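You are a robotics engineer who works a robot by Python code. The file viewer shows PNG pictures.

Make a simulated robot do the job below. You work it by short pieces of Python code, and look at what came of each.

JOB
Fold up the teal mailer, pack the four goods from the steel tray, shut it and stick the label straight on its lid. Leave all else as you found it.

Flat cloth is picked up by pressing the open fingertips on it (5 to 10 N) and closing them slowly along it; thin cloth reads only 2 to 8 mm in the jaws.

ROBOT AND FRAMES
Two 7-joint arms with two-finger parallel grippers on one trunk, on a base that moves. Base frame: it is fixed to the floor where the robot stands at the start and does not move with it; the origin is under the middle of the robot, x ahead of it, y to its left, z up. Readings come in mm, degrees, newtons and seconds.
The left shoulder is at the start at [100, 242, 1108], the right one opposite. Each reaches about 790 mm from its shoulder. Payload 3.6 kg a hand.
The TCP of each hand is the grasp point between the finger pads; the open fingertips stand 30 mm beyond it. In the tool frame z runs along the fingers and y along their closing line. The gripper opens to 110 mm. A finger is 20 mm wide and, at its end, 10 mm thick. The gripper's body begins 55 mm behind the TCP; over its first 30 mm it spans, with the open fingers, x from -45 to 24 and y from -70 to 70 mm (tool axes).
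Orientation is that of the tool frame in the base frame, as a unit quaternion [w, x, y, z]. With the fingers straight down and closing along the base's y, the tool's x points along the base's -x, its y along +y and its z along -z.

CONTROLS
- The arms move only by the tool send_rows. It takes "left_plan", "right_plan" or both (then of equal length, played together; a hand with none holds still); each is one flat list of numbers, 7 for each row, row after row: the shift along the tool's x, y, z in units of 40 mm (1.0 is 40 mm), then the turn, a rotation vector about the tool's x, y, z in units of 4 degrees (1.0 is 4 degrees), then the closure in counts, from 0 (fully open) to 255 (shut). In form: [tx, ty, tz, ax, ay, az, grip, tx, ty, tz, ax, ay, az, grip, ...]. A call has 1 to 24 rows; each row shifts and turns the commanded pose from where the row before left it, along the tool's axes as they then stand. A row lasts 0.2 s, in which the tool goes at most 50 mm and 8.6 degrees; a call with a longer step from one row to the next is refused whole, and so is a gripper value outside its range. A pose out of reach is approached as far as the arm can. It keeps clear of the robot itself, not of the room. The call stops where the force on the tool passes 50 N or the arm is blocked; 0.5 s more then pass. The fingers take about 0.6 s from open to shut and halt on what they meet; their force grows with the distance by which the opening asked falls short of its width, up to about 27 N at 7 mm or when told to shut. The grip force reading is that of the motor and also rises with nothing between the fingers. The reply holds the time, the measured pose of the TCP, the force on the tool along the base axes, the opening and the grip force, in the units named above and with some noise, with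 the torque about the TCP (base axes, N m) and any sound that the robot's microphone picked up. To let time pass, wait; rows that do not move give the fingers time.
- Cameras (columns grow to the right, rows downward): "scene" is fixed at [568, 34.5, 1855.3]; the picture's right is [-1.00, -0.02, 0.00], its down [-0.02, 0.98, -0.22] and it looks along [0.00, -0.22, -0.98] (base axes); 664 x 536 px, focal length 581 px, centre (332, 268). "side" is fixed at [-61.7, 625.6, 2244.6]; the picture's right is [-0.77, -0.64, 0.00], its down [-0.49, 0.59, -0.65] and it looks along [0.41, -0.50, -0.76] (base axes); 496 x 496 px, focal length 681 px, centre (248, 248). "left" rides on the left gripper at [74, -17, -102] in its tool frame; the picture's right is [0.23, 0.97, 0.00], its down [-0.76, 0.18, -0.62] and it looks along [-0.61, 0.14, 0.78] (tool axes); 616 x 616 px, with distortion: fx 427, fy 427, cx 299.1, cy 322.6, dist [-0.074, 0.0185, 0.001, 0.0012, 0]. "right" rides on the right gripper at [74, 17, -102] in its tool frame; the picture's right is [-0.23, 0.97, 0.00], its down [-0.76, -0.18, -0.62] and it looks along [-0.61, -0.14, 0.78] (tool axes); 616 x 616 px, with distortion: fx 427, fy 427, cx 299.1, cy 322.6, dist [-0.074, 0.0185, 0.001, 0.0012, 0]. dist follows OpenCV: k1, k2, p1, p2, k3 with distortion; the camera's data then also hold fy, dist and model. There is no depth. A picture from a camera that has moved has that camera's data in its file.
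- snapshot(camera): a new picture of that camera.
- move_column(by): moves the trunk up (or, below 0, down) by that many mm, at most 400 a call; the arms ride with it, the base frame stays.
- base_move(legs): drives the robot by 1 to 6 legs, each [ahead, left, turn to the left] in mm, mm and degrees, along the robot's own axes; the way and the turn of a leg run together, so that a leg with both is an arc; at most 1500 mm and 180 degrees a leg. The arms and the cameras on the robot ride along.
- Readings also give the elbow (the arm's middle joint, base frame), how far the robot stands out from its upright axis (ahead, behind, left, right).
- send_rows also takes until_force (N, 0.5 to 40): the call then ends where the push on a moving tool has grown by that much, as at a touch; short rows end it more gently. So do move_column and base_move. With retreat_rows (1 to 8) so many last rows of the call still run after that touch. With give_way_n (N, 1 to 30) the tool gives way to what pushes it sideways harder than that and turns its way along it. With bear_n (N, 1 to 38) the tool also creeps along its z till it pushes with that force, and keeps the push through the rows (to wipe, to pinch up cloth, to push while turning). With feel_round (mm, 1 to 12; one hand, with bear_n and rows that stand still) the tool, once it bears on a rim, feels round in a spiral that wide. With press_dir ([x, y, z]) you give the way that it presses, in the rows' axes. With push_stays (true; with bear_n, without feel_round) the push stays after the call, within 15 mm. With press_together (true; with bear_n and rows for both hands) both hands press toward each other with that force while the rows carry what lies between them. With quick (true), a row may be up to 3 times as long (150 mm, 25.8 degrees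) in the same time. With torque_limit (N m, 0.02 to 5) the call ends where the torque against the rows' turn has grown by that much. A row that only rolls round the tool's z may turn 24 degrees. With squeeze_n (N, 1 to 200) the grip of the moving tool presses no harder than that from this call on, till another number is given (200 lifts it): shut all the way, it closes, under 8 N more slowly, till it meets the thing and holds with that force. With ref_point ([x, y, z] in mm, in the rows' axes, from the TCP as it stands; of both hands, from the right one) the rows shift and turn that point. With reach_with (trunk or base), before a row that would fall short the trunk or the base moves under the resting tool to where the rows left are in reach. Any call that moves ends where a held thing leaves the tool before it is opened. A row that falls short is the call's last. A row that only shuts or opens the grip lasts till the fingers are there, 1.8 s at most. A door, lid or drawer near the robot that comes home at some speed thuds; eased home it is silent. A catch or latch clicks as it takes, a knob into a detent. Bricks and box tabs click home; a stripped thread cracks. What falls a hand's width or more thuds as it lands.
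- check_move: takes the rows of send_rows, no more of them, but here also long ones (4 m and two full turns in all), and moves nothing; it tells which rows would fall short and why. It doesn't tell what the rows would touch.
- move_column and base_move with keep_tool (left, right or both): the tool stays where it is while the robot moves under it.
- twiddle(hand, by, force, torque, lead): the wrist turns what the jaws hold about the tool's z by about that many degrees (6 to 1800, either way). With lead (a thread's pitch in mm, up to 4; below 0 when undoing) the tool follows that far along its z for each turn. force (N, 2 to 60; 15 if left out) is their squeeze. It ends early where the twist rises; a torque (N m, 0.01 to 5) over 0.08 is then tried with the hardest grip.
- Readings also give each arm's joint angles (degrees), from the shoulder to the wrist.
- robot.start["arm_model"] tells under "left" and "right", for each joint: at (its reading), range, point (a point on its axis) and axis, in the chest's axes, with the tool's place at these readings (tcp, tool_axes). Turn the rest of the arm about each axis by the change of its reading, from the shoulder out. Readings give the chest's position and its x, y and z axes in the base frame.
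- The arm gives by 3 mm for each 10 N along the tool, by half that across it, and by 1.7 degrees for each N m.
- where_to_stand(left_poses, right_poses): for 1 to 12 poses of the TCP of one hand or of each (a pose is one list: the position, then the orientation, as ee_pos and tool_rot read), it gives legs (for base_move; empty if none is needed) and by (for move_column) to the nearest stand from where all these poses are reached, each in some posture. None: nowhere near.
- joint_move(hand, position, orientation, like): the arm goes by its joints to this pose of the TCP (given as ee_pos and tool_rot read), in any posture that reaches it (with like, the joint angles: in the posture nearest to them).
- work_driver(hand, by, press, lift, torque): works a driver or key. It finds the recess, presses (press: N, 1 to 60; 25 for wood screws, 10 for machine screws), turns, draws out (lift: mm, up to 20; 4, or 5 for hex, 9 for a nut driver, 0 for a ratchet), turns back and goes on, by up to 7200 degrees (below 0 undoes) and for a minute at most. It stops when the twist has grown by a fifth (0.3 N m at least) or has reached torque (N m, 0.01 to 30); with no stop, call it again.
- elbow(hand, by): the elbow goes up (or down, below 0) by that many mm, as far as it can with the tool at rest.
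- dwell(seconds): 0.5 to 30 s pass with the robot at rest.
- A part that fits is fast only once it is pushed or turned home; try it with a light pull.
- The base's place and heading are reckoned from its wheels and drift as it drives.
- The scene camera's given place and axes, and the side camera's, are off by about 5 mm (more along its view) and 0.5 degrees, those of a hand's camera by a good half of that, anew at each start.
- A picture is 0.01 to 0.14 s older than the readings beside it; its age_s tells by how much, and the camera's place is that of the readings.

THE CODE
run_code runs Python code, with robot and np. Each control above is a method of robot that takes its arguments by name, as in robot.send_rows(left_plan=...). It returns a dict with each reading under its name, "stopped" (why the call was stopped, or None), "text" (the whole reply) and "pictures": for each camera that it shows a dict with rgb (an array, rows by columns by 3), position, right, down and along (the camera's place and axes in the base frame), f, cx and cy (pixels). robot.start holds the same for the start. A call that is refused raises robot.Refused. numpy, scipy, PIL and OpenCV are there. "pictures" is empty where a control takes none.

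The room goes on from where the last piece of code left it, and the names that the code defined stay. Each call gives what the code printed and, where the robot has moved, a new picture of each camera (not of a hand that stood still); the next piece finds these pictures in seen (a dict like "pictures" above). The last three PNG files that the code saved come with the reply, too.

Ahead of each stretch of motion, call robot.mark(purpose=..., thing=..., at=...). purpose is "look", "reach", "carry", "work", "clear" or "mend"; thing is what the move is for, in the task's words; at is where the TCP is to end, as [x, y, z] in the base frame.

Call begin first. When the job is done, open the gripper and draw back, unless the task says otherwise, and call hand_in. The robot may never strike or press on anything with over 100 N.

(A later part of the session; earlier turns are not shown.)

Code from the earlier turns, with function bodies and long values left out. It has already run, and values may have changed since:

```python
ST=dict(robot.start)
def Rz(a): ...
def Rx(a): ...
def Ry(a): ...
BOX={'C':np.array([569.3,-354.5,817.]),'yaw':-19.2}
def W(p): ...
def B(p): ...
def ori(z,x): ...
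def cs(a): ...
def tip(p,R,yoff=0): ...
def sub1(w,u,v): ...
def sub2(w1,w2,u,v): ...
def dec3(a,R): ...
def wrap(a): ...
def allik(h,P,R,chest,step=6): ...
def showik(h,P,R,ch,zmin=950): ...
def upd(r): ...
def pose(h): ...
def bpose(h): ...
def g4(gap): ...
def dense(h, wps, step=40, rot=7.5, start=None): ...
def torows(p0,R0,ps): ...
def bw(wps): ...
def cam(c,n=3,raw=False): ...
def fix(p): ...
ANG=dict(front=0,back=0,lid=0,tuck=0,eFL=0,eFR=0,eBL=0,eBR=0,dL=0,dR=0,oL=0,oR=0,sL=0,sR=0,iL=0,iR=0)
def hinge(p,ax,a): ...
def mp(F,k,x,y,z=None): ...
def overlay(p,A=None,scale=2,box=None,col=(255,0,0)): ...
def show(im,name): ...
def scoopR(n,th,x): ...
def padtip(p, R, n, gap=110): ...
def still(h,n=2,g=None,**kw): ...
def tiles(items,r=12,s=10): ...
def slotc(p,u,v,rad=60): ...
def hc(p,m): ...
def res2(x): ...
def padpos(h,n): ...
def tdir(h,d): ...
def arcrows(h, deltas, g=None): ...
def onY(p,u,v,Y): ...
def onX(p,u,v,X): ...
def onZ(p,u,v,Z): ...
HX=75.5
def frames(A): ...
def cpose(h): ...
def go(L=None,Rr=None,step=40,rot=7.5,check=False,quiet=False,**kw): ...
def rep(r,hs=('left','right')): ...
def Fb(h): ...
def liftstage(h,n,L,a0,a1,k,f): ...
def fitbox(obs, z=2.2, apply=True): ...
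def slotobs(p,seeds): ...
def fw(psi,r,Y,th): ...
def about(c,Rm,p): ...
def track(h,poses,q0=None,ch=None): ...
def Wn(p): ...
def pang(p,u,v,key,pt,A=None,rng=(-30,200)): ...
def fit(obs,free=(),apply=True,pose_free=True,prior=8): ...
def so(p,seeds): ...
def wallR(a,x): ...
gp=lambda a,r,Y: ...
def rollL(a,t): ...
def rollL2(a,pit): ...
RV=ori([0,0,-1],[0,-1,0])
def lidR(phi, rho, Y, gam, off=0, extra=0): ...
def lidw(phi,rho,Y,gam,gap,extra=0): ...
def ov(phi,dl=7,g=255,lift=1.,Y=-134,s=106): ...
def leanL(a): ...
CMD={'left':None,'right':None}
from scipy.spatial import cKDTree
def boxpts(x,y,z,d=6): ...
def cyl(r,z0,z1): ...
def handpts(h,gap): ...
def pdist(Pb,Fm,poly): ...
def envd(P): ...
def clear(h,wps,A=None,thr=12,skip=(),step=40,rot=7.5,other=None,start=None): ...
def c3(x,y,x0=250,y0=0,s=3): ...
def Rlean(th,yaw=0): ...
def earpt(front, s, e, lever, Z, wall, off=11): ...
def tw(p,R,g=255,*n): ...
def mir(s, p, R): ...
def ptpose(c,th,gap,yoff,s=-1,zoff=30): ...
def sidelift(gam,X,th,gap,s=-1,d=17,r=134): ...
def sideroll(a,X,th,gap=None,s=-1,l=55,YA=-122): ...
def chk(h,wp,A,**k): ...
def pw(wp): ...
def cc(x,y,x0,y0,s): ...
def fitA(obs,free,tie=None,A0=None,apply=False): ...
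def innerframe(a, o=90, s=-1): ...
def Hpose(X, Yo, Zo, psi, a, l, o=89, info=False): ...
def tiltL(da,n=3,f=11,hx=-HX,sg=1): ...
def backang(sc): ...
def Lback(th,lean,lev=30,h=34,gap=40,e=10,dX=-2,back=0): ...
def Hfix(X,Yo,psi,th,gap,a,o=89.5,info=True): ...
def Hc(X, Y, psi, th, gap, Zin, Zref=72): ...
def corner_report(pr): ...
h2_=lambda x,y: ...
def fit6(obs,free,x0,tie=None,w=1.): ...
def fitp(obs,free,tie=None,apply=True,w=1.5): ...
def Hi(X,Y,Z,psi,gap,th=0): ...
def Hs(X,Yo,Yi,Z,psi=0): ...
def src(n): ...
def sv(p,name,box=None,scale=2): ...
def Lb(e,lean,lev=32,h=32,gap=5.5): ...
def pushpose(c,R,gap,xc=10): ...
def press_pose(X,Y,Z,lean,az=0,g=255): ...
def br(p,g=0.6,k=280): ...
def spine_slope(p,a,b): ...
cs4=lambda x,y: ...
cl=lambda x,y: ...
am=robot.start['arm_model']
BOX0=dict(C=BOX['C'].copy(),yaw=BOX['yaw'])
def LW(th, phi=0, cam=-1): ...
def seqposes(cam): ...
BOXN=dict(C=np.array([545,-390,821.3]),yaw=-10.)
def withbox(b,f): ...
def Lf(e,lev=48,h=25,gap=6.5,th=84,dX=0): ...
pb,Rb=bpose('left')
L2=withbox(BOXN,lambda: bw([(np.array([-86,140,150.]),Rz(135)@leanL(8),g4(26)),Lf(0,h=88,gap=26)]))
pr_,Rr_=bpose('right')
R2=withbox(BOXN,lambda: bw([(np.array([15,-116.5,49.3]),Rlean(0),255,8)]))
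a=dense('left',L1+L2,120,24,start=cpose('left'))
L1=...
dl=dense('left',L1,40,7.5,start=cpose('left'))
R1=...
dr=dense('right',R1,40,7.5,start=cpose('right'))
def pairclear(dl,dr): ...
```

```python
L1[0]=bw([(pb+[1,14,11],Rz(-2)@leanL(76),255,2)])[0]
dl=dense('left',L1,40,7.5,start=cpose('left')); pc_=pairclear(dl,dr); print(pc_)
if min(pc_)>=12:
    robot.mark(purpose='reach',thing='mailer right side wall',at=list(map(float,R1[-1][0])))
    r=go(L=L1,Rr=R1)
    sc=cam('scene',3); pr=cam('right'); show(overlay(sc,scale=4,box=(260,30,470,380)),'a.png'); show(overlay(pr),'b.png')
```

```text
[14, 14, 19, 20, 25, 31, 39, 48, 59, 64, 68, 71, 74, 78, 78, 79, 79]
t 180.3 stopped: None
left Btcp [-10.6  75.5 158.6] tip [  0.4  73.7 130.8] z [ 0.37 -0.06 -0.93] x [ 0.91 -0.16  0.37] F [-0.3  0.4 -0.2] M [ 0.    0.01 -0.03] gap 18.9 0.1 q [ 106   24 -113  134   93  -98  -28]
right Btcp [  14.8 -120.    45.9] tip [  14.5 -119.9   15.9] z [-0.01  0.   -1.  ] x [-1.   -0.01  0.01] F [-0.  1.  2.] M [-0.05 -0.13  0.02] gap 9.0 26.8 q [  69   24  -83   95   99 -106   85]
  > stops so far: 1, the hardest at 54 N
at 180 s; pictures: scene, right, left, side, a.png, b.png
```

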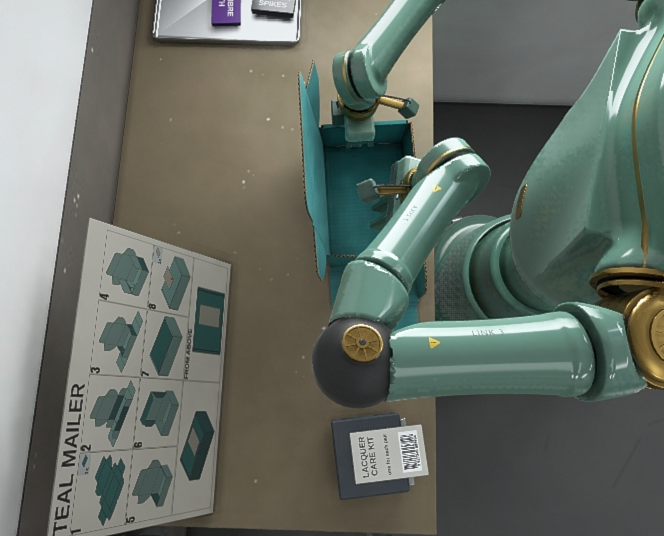

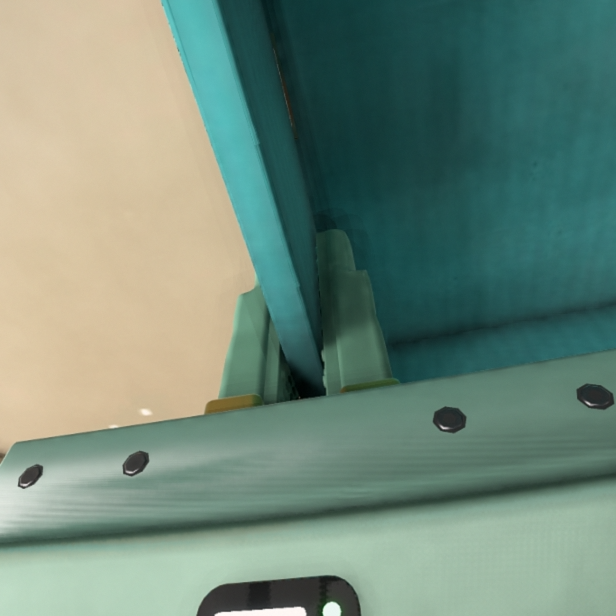

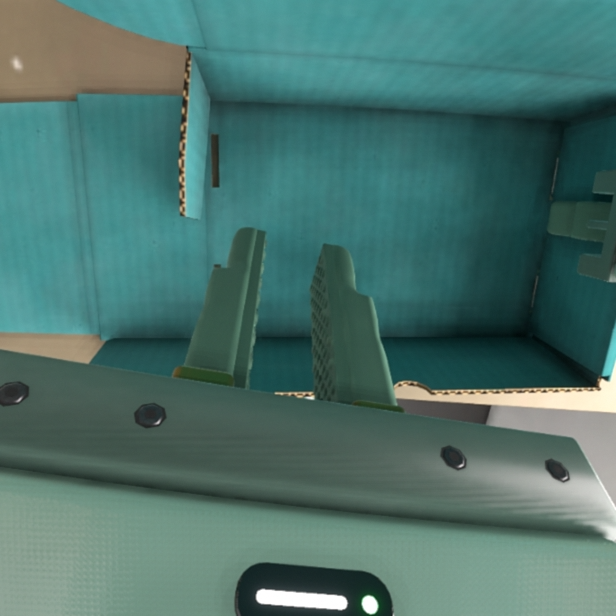

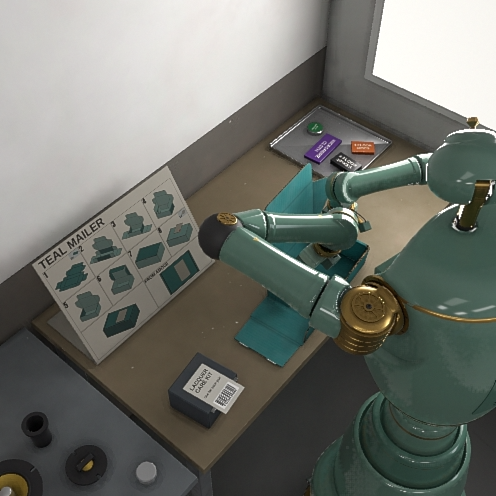

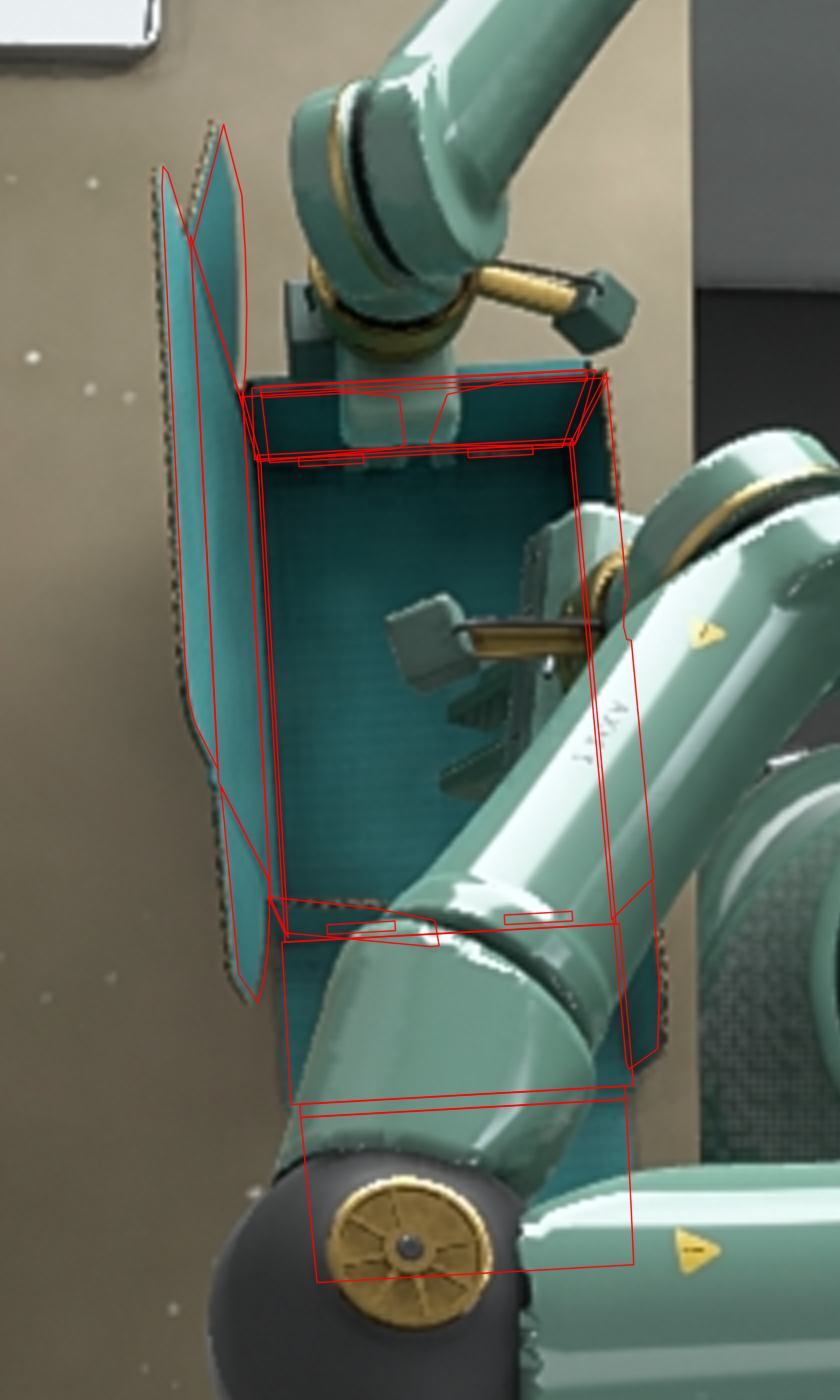

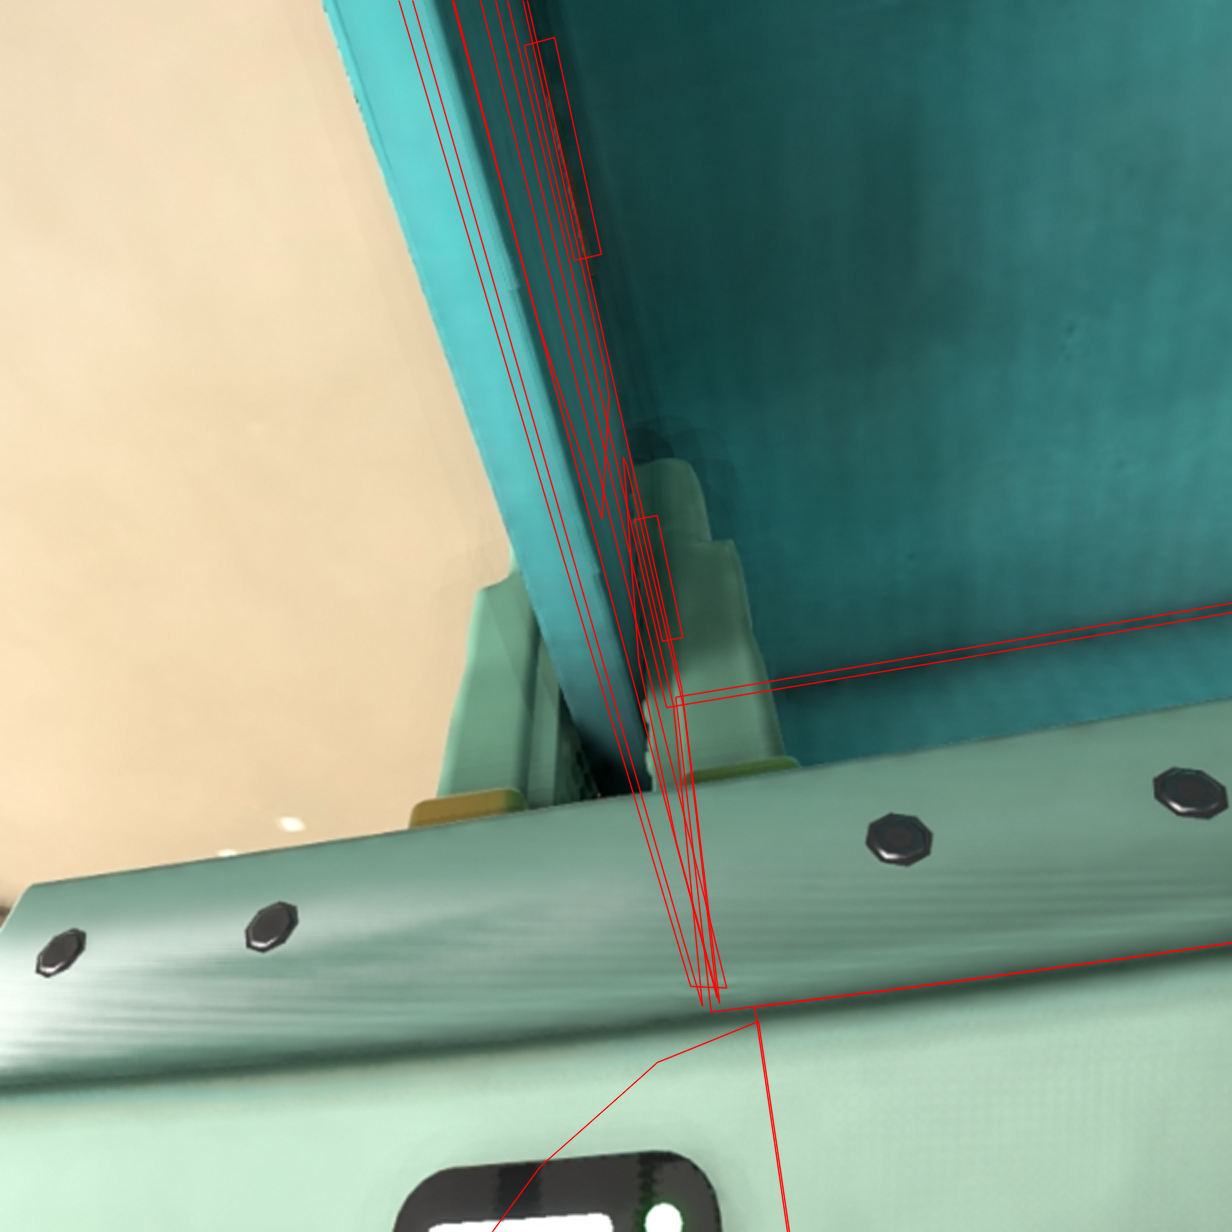

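```python
ANG['eBL']=85
R2=withbox(BOXN,lambda: bw([(np.array([15,-113.5,49.6]),Rlean(0),255,8)]))
dl=dense('left',L2,40,7.5,start=cpose('left')); dr=dense('right',R2,40,7.5,start=cpose('right')); print(pairclear(dl,dr))
robot.mark(purpose='reach',thing='mailer front-left corner flap',at=list(map(float,L2[-1][0])))
BOX.update(BOXN); BOX['C']=BOX['C'].copy()
r=go(L=L2,Rr=R2)
sc=cam('scene',3); pl=cam('left',4); show(overlay(sc,scale=4,box=(230,10,460,360)),'a.png'); show(overlay(pl),'b.png')
```

```text
[87, 97, 108, 116, 122, 129, 142, 155, 162, 170, 176, 182, 187]
t 184.0 stopped: None
left Btcp [-88.1 167.  120.5] tip [-85.1 167.2  90.7] z [ 0.1   0.   -0.99] x [-0.  1.  0.] F [-0.1 -0.1  0.3] M [ 0.02 -0.01 -0.01] gap 24.9 0.0 q [ 105   35 -118  131   98  -82   35]
right Btcp [  13.3 -113.1   48.7] tip [  13.1 -113.1   18.7] z [-0.01 -0.   -1.  ] x [-1.   -0.    0.01] F [ 0.3 -0.1 -1. ] M [-0.02 -0.03 -0.01] gap 9.0 26.8 q [  69   31  -81   94   99 -104   91]
  > stops so far: 1, the hardest at 54 N
at 184 s; pictures: scene, right, left, side, a.png, b.png
```

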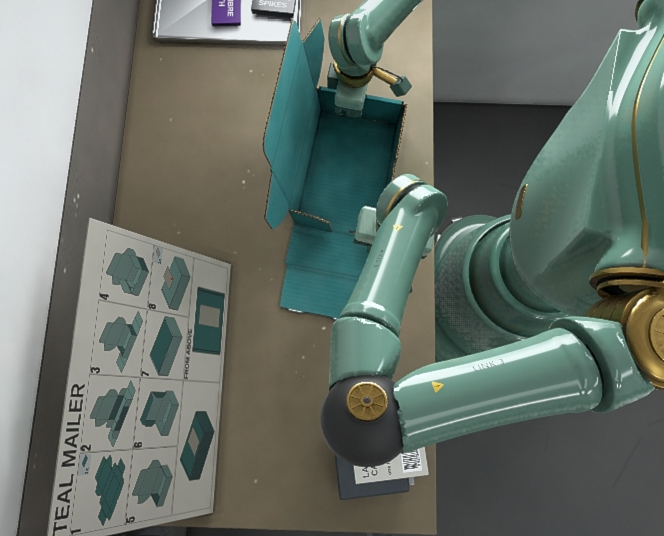

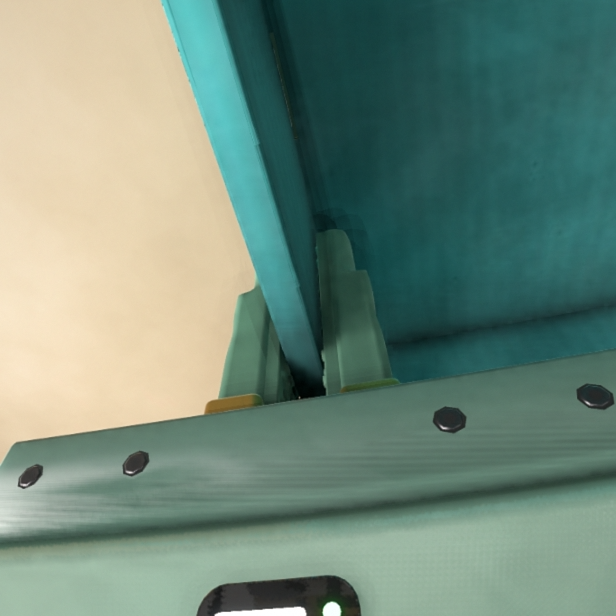

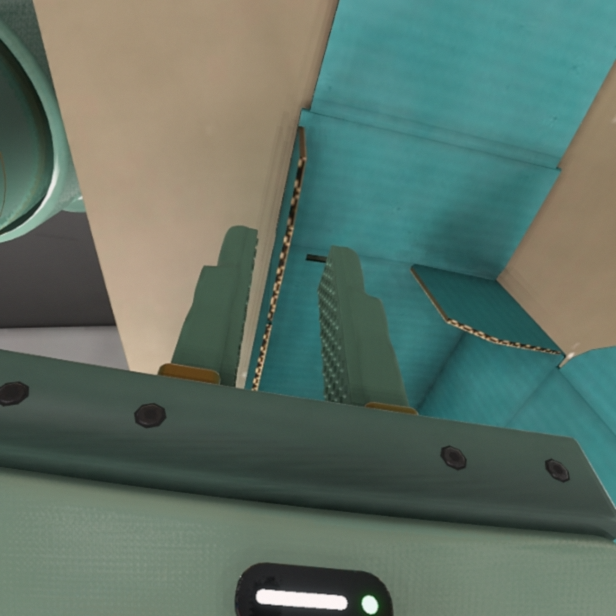

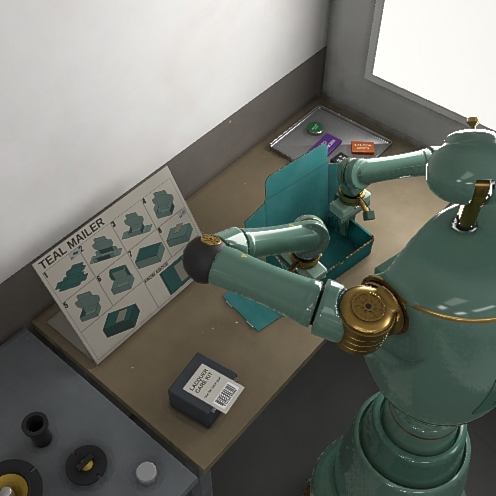

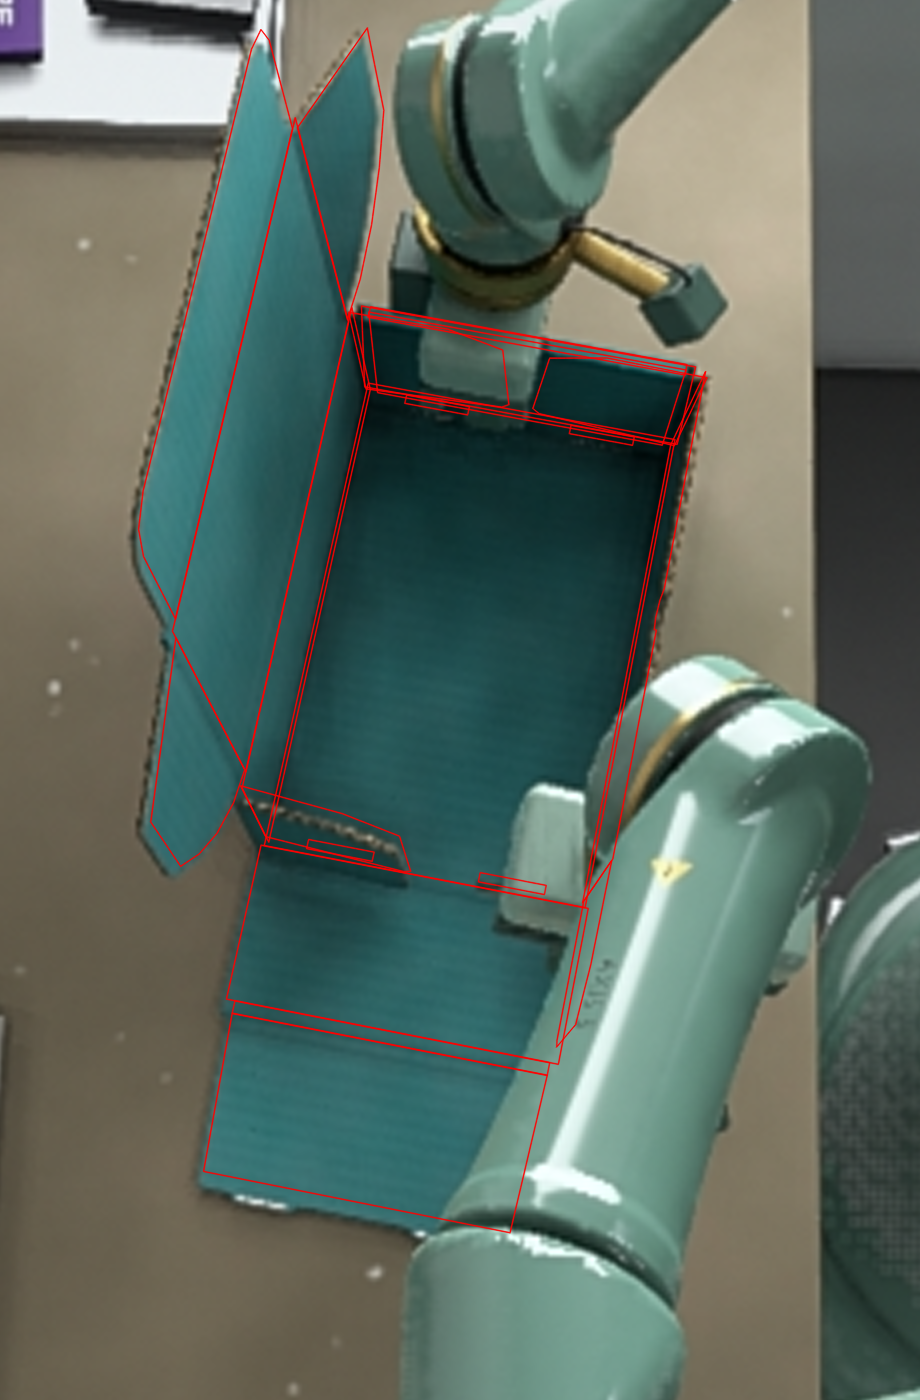

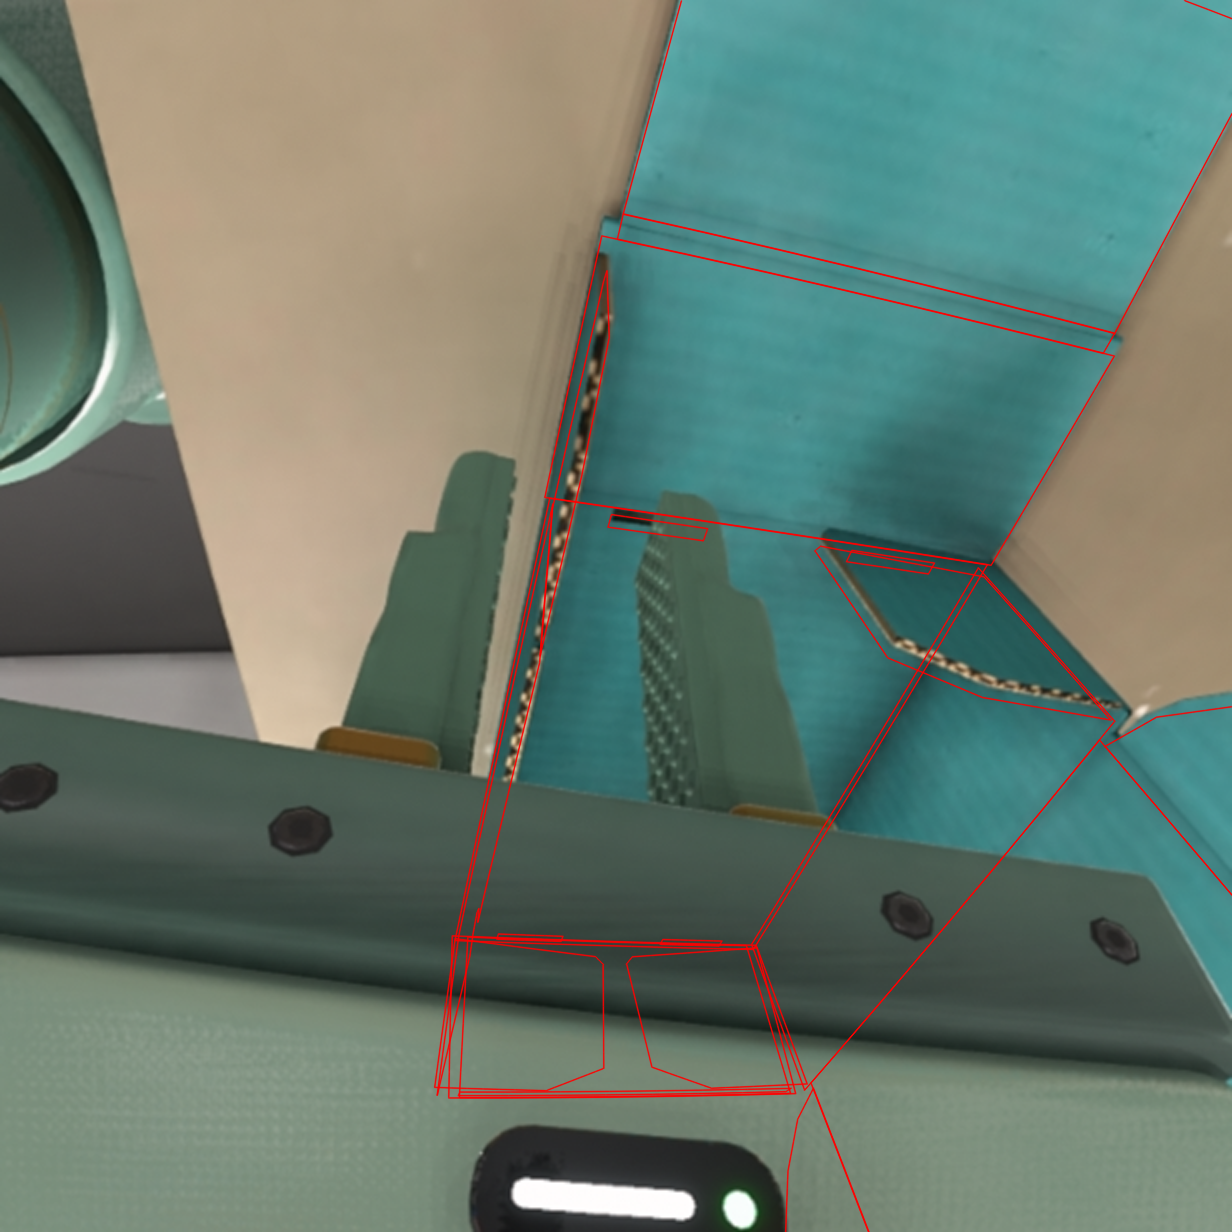

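```python
obs=[(pl,*h2_(604,217),'oL',-77,194.3),(pl,*h2_(1123,339),'oL',77,194.3),(pl,*h2_(612,509),'base',-55.6,117),(pl,*h2_(603,316),'eFL',-132,187.7,0.5),(pl,*h2_(513,775),'eFL',-147,122,0.5),(pl,*h2_(893,638),'eBL',132,187.7,0.5),(pl,*h2_(1118,707),'eBL',147.5,118,0.5)]
fitp(obs,['front','eFL','eBL','back'])
print(bpose('left')[0],B(cpose('left')[0]))
```

```text
C [ 553.4 -391.5] yaw -6.87 {'front': 82.2, 'eFL': 2.3, 'eBL': 82.5, 'back': 86.3} res [ -4.8  11.7  -2.6   0.7   1.6   5.1  -3.   14.    6.9 -41.2  -0.2  -0.1   0.4  -0.7]
[-87.41 172.03 120.5 ] [-87.21 169.98 117.85]
at 184 s; pictures: none, as the robot has not moved
```

```python
BOX.update(C=np.array([545,-387,821.3]),yaw=-10.); ANG.update(front=84,eFL=0,eBL=85,back=84)
obs=[o for i,o in enumerate(obs) if i!=4]+[(sc,*cc(199,1186,230,10,4),'iL',70,274),(sc,*cc(695,366,230,10,4),'oR',-77,-194.3,-1)]
fitp(obs,['front','eBL','back'])
print(bpose('left')[0],B(cpose('left')[0]))
for uv in ((513,775),(556,545),(603,316)): print(onZ(pl,*h2_(*uv),70 if uv[1]>400 else 56.5).round(1))
show(overlay(pl),'b.png')
```

```text
C [ 546. -386.] yaw -9.80 {'front': 83.8, 'eBL': 84.8, 'back': 85.1} res [-0.2  0.7 -0.6  0.7  1.  -2.  -0.   0.1  0.1  0.1 -0.1 -0.9  0.8 -1.3 -0.4  0.5]
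[-87.88 163.23 120.5 ] [-87.58 161.2  117.85]
[-80.7  69.   70. ]
[-83.1 142.3  70. ]
[-81.6 187.7  56.5]
at 184 s; pictures: b.png
```

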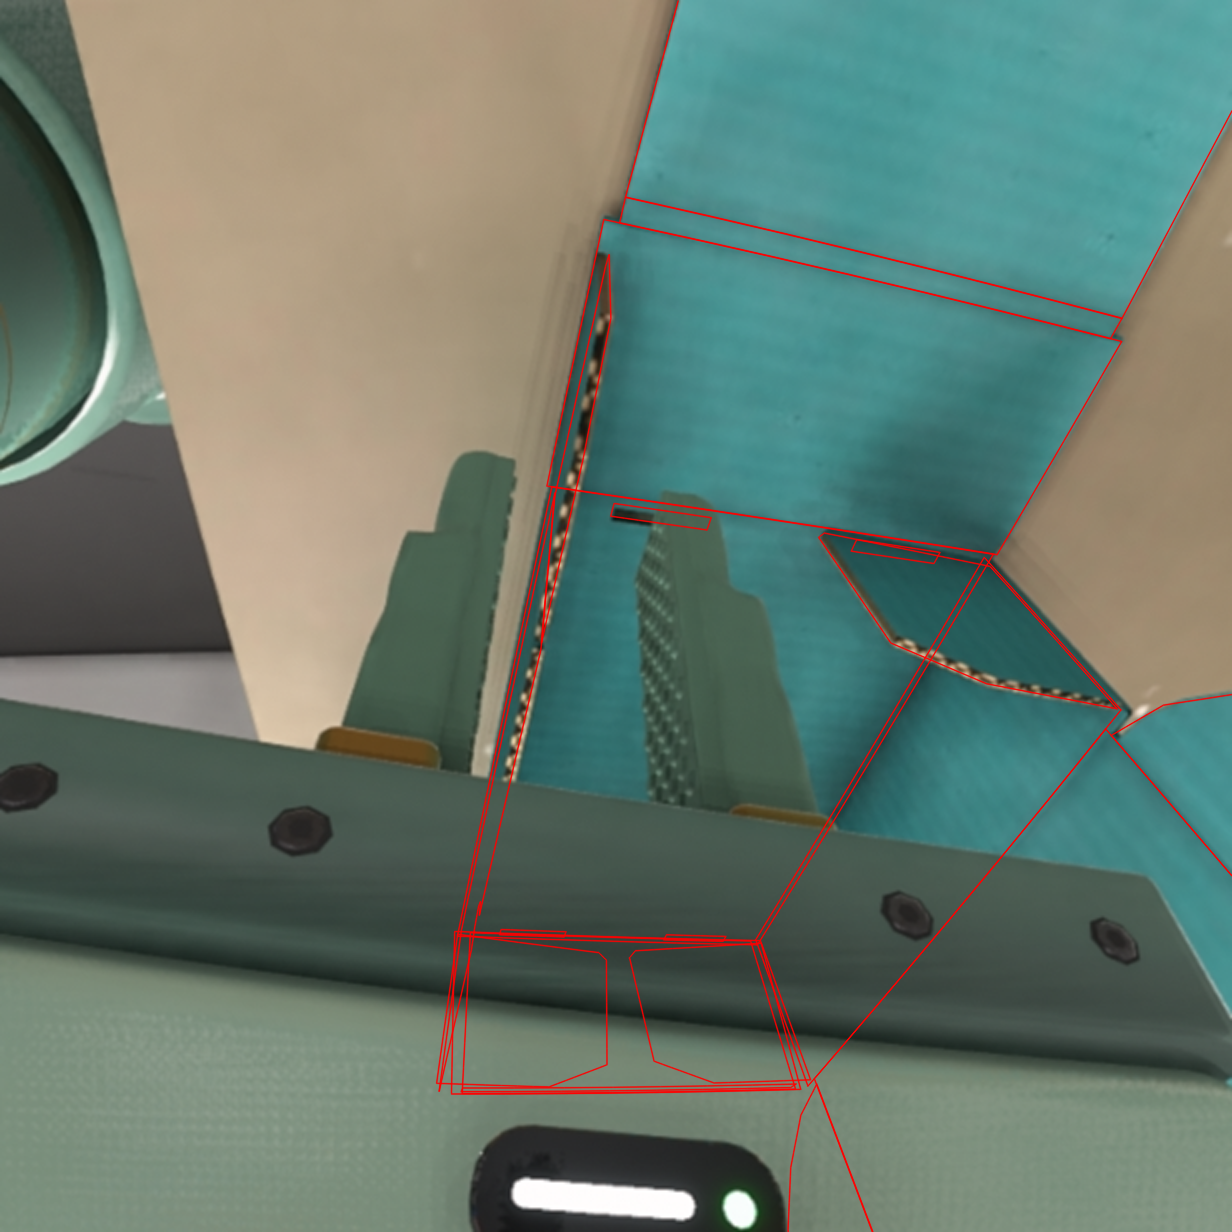

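```python
CMD['left']=None
w0=[Lf(0,h=28,gap=18,dX=-0.3),Lf(0,h=28,gap=0,dX=-0.3)+(2,)]
robot.mark(purpose='reach',thing='mailer front-left corner flap',at=list(map(float,W(w0[-1][0]))))
r=go(L=bw(w0),step=25)
w1=[Lf(e,h=28.5,gap=0,dX=-0.3) for e in range(8,105,8)]
clear('left',bw(w1),dict(ANG,eFL=50),skip=('eFL',),other=True,thr=15)
if not r['stopped'] and ST['left_finger_gap']>1 and ST['left_finger_gap']<4:
    robot.mark(purpose='work',thing='mailer front-left corner flap',at=list(map(float,W(w1[-1][0]))))
    r=go(L=bw(w1),rot=8.2,until_force=15); rep(r,('right',))
ANG['eFL']=104
sc=cam('scene',3); pl=cam('left',4); show(overlay(sc,scale=4,box=(230,10,460,360)),'a.png'); show(overlay(pl),'b.png')
```

```text
t 185.8 stopped: None
left Btcp [-81.2 165.6  56.3] tip [-78.2 165.7  26.5] z [ 0.1   0.   -0.99] x [0. 1. 0.] F [-1.9  1.4 -0.4] M [ 0.03  0.13 -0.08] gap 2.4 26.7 q [  95   34 -120  124   86  -79   33]
  > stops so far: 1, the hardest at 54 N
left 26 rows; near: {}
t 189.8 stopped: None
left Btcp [-35.3 103.6  63.2] tip [-32.2 103.7  33.4] z [ 0.1   0.   -0.99] x [ 0.96 -0.24  0.1 ] F [-0.4  3.7 -1.6] M [ 0.12  0.18 -0.07] gap 2.4 26.9 q [  95   23 -115  110   95  -80  -75]
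  > stops so far: 1, the hardest at 54 N
t 189.8 stopped: None
right Btcp [  13.1 -117.9   49.9] tip [  12.9 -117.8   19.9] z [-0.  0. -1.] x [-1. -0.  0.] F [ 1.1 -4.1 -0.1] M [ 0.06 -0.07  0.18] gap 9.0 27.0 q [  69   32  -81   95   99 -104   91]
  > stops so far: 1, the hardest at 54 N
at 190 s; pictures: scene, left, side, a.png, b.png
```

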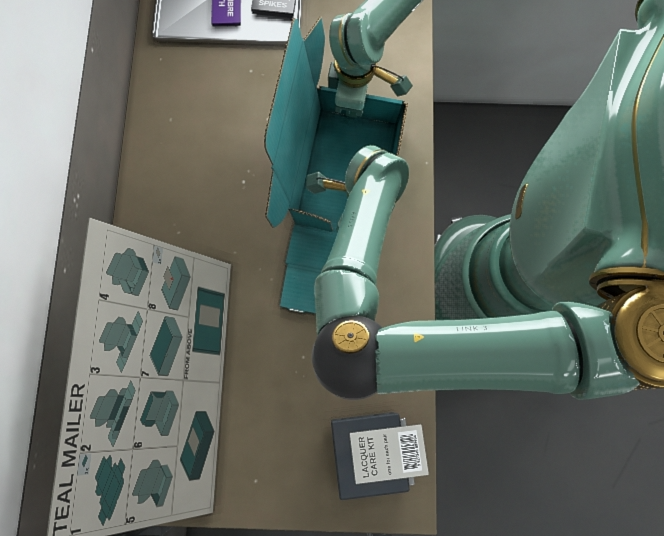

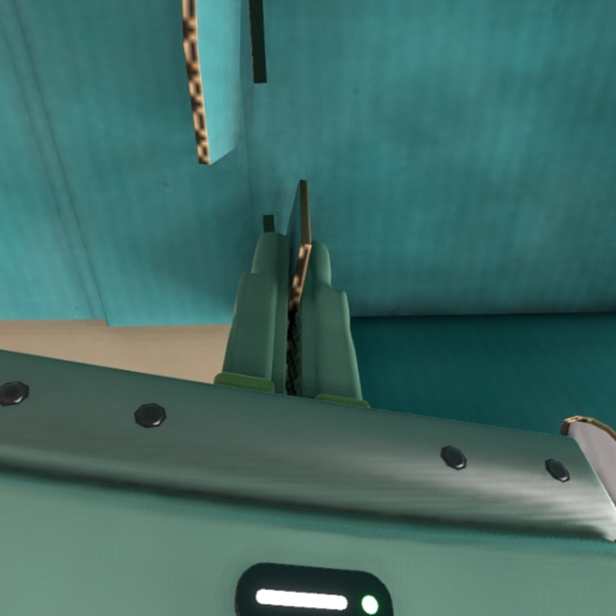

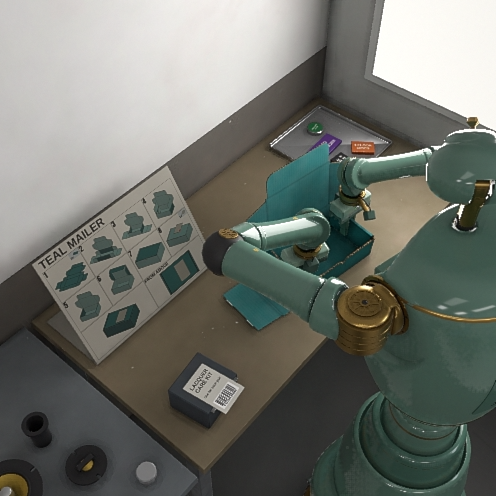

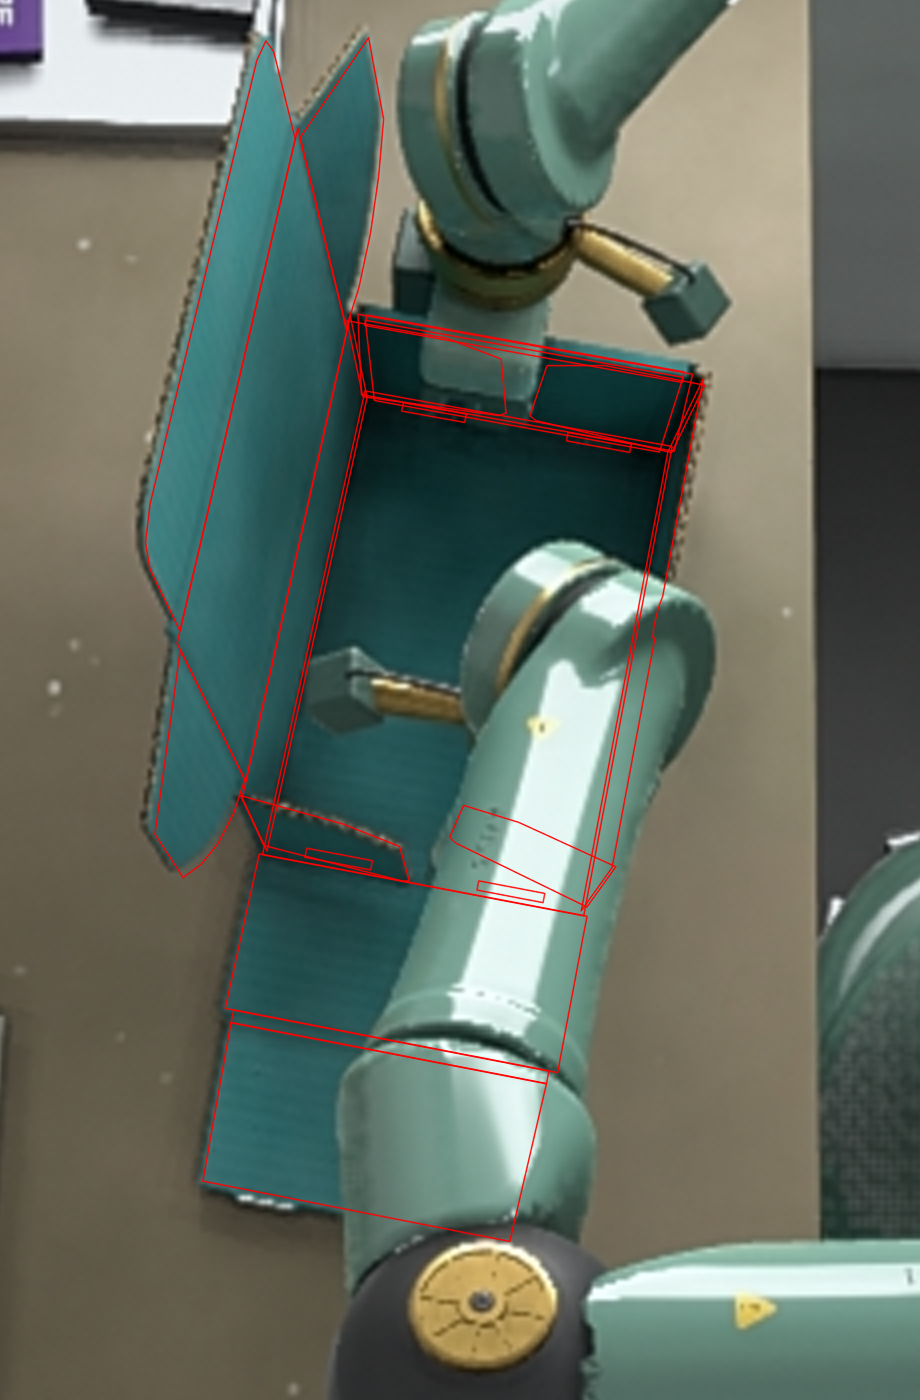

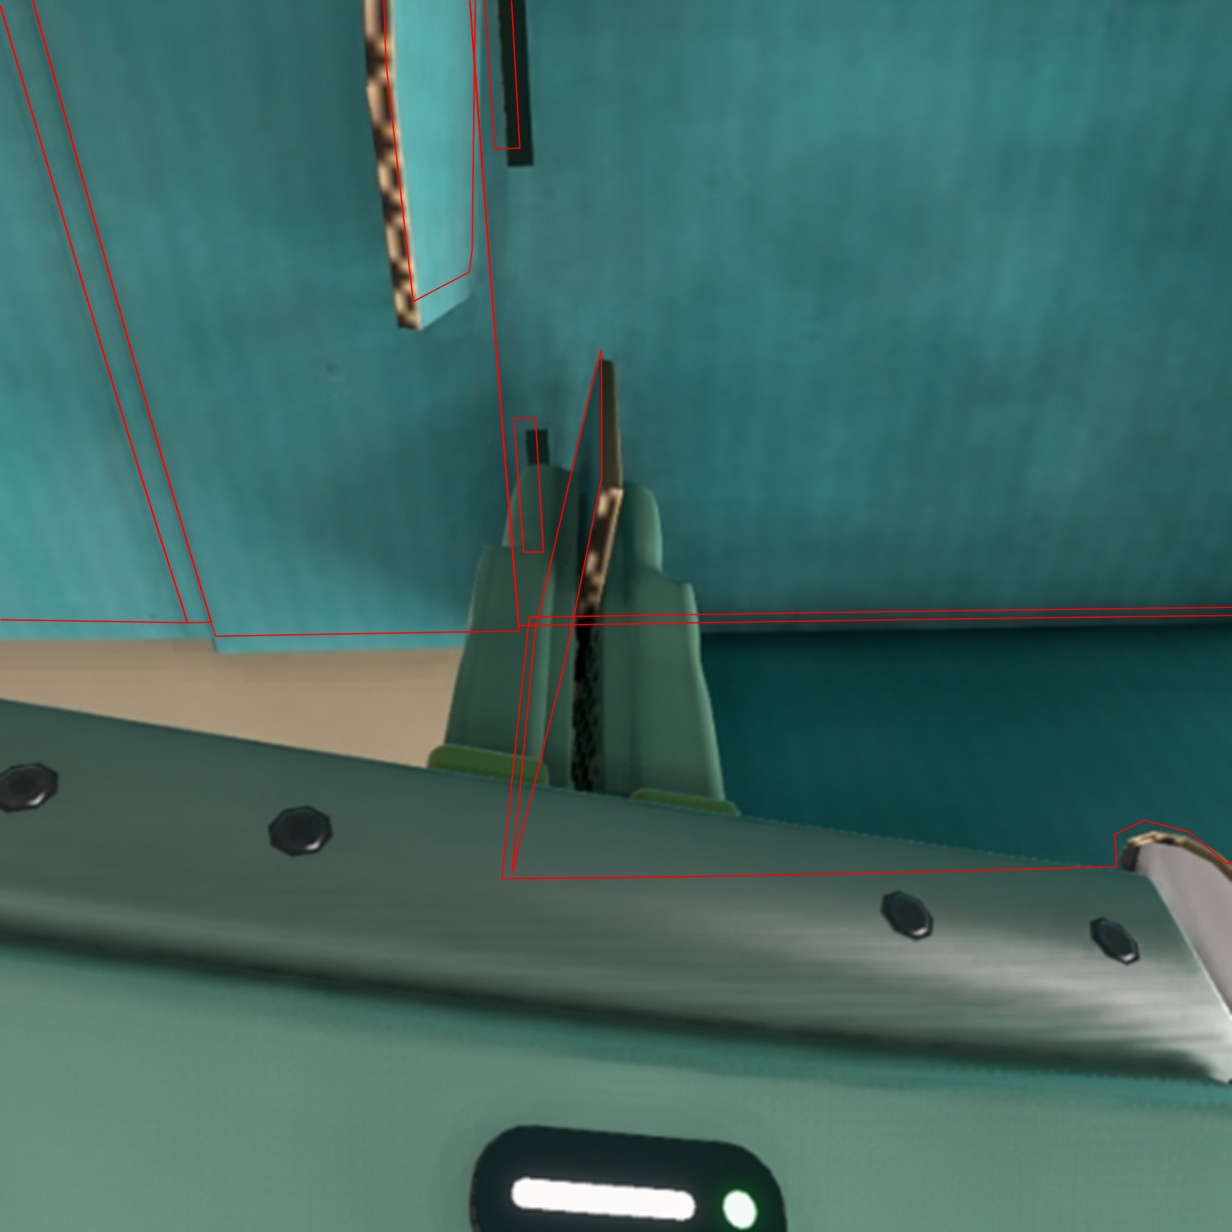

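```python
obs=[(pl,*h2_(520,165),'base',24.7,114.7),(pl,*h2_(537,430),'base',-24.7,114.7),(pl,*h2_(218,652),'oL',-77,194.3),(pl,*h2_(1000,629),'base',-74,20)]
fitp(obs[:3],[])
def fpush(c,yaw,gap):
    R=Ry(-6)@Rz(-yaw)@Rz(180)@RV; return pushpose(c,R,gap,xc=-10)
p,R=bpose('left'); print('pad corner',p+R@np.array([-10,np.sign(R[1,1])*1.5,30]))
wp=[fpush(c,y,g) for c,y,g in (((-38,105,34),102,16),((-35,94,35),99,36),((-43,81,36),96,50),((-57,71,37),93,50),((-69,68,38),91,50))]
clear('left',bw(wp),dict(ANG,eFL=150),skip=('eFL',),other=True,thr=14)
robot.mark(purpose='work',thing='mailer front-left corner flap',at=list(map(float,W(wp[-1][0]))))
r=go(L=bw(wp),step=14,until_force=12)
rep(r,('right',))
sc=cam('scene'); pl=cam('left')
ANG['eFL']=168
show(overlay(sc,scale=4,box=(230,10,460,360)),'a.png'); show(overlay(pl),'b.png')
```

```text
C [ 542.2 -387.2] yaw -10.05 {} res [-0.3  1.  -1.2  0.1  1.9 -2.4]
pad corner [-38.46 109.24  32.41]
left 5 rows; near: {'f+:front': (8.0, 5), 'f-:front': (9.0, 5)}
t 194.2 stopped: None
left Btcp [-62.5  41.7  68.2] tip [-59.4  41.7  38.4] z [ 0.1   0.   -0.99] x [ 0.99 -0.02  0.1 ] F [ 1.2 -0.1 -0.6] M [-0.03 -0.01 -0.03] gap 50.2 0.8 q [  95   11 -114  108   97  -81  -53]
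  > stops so far: 1, the hardest at 54 N
t 194.2 stopped: None
right Btcp [  16.8 -115.6   49.5] tip [  16.6 -115.7   19.5] z [-0.01 -0.   -1.  ] x [-1.   -0.01  0.01] F [-0.4  0.  -0.5] M [-0.06  0.02  0.21] gap 9.0 27.6 q [  69   31  -81   94  100 -104   91]
  > stops so far: 1, the hardest at 54 N
at 194 s; pictures: scene, left, side, a.png, b.png
```

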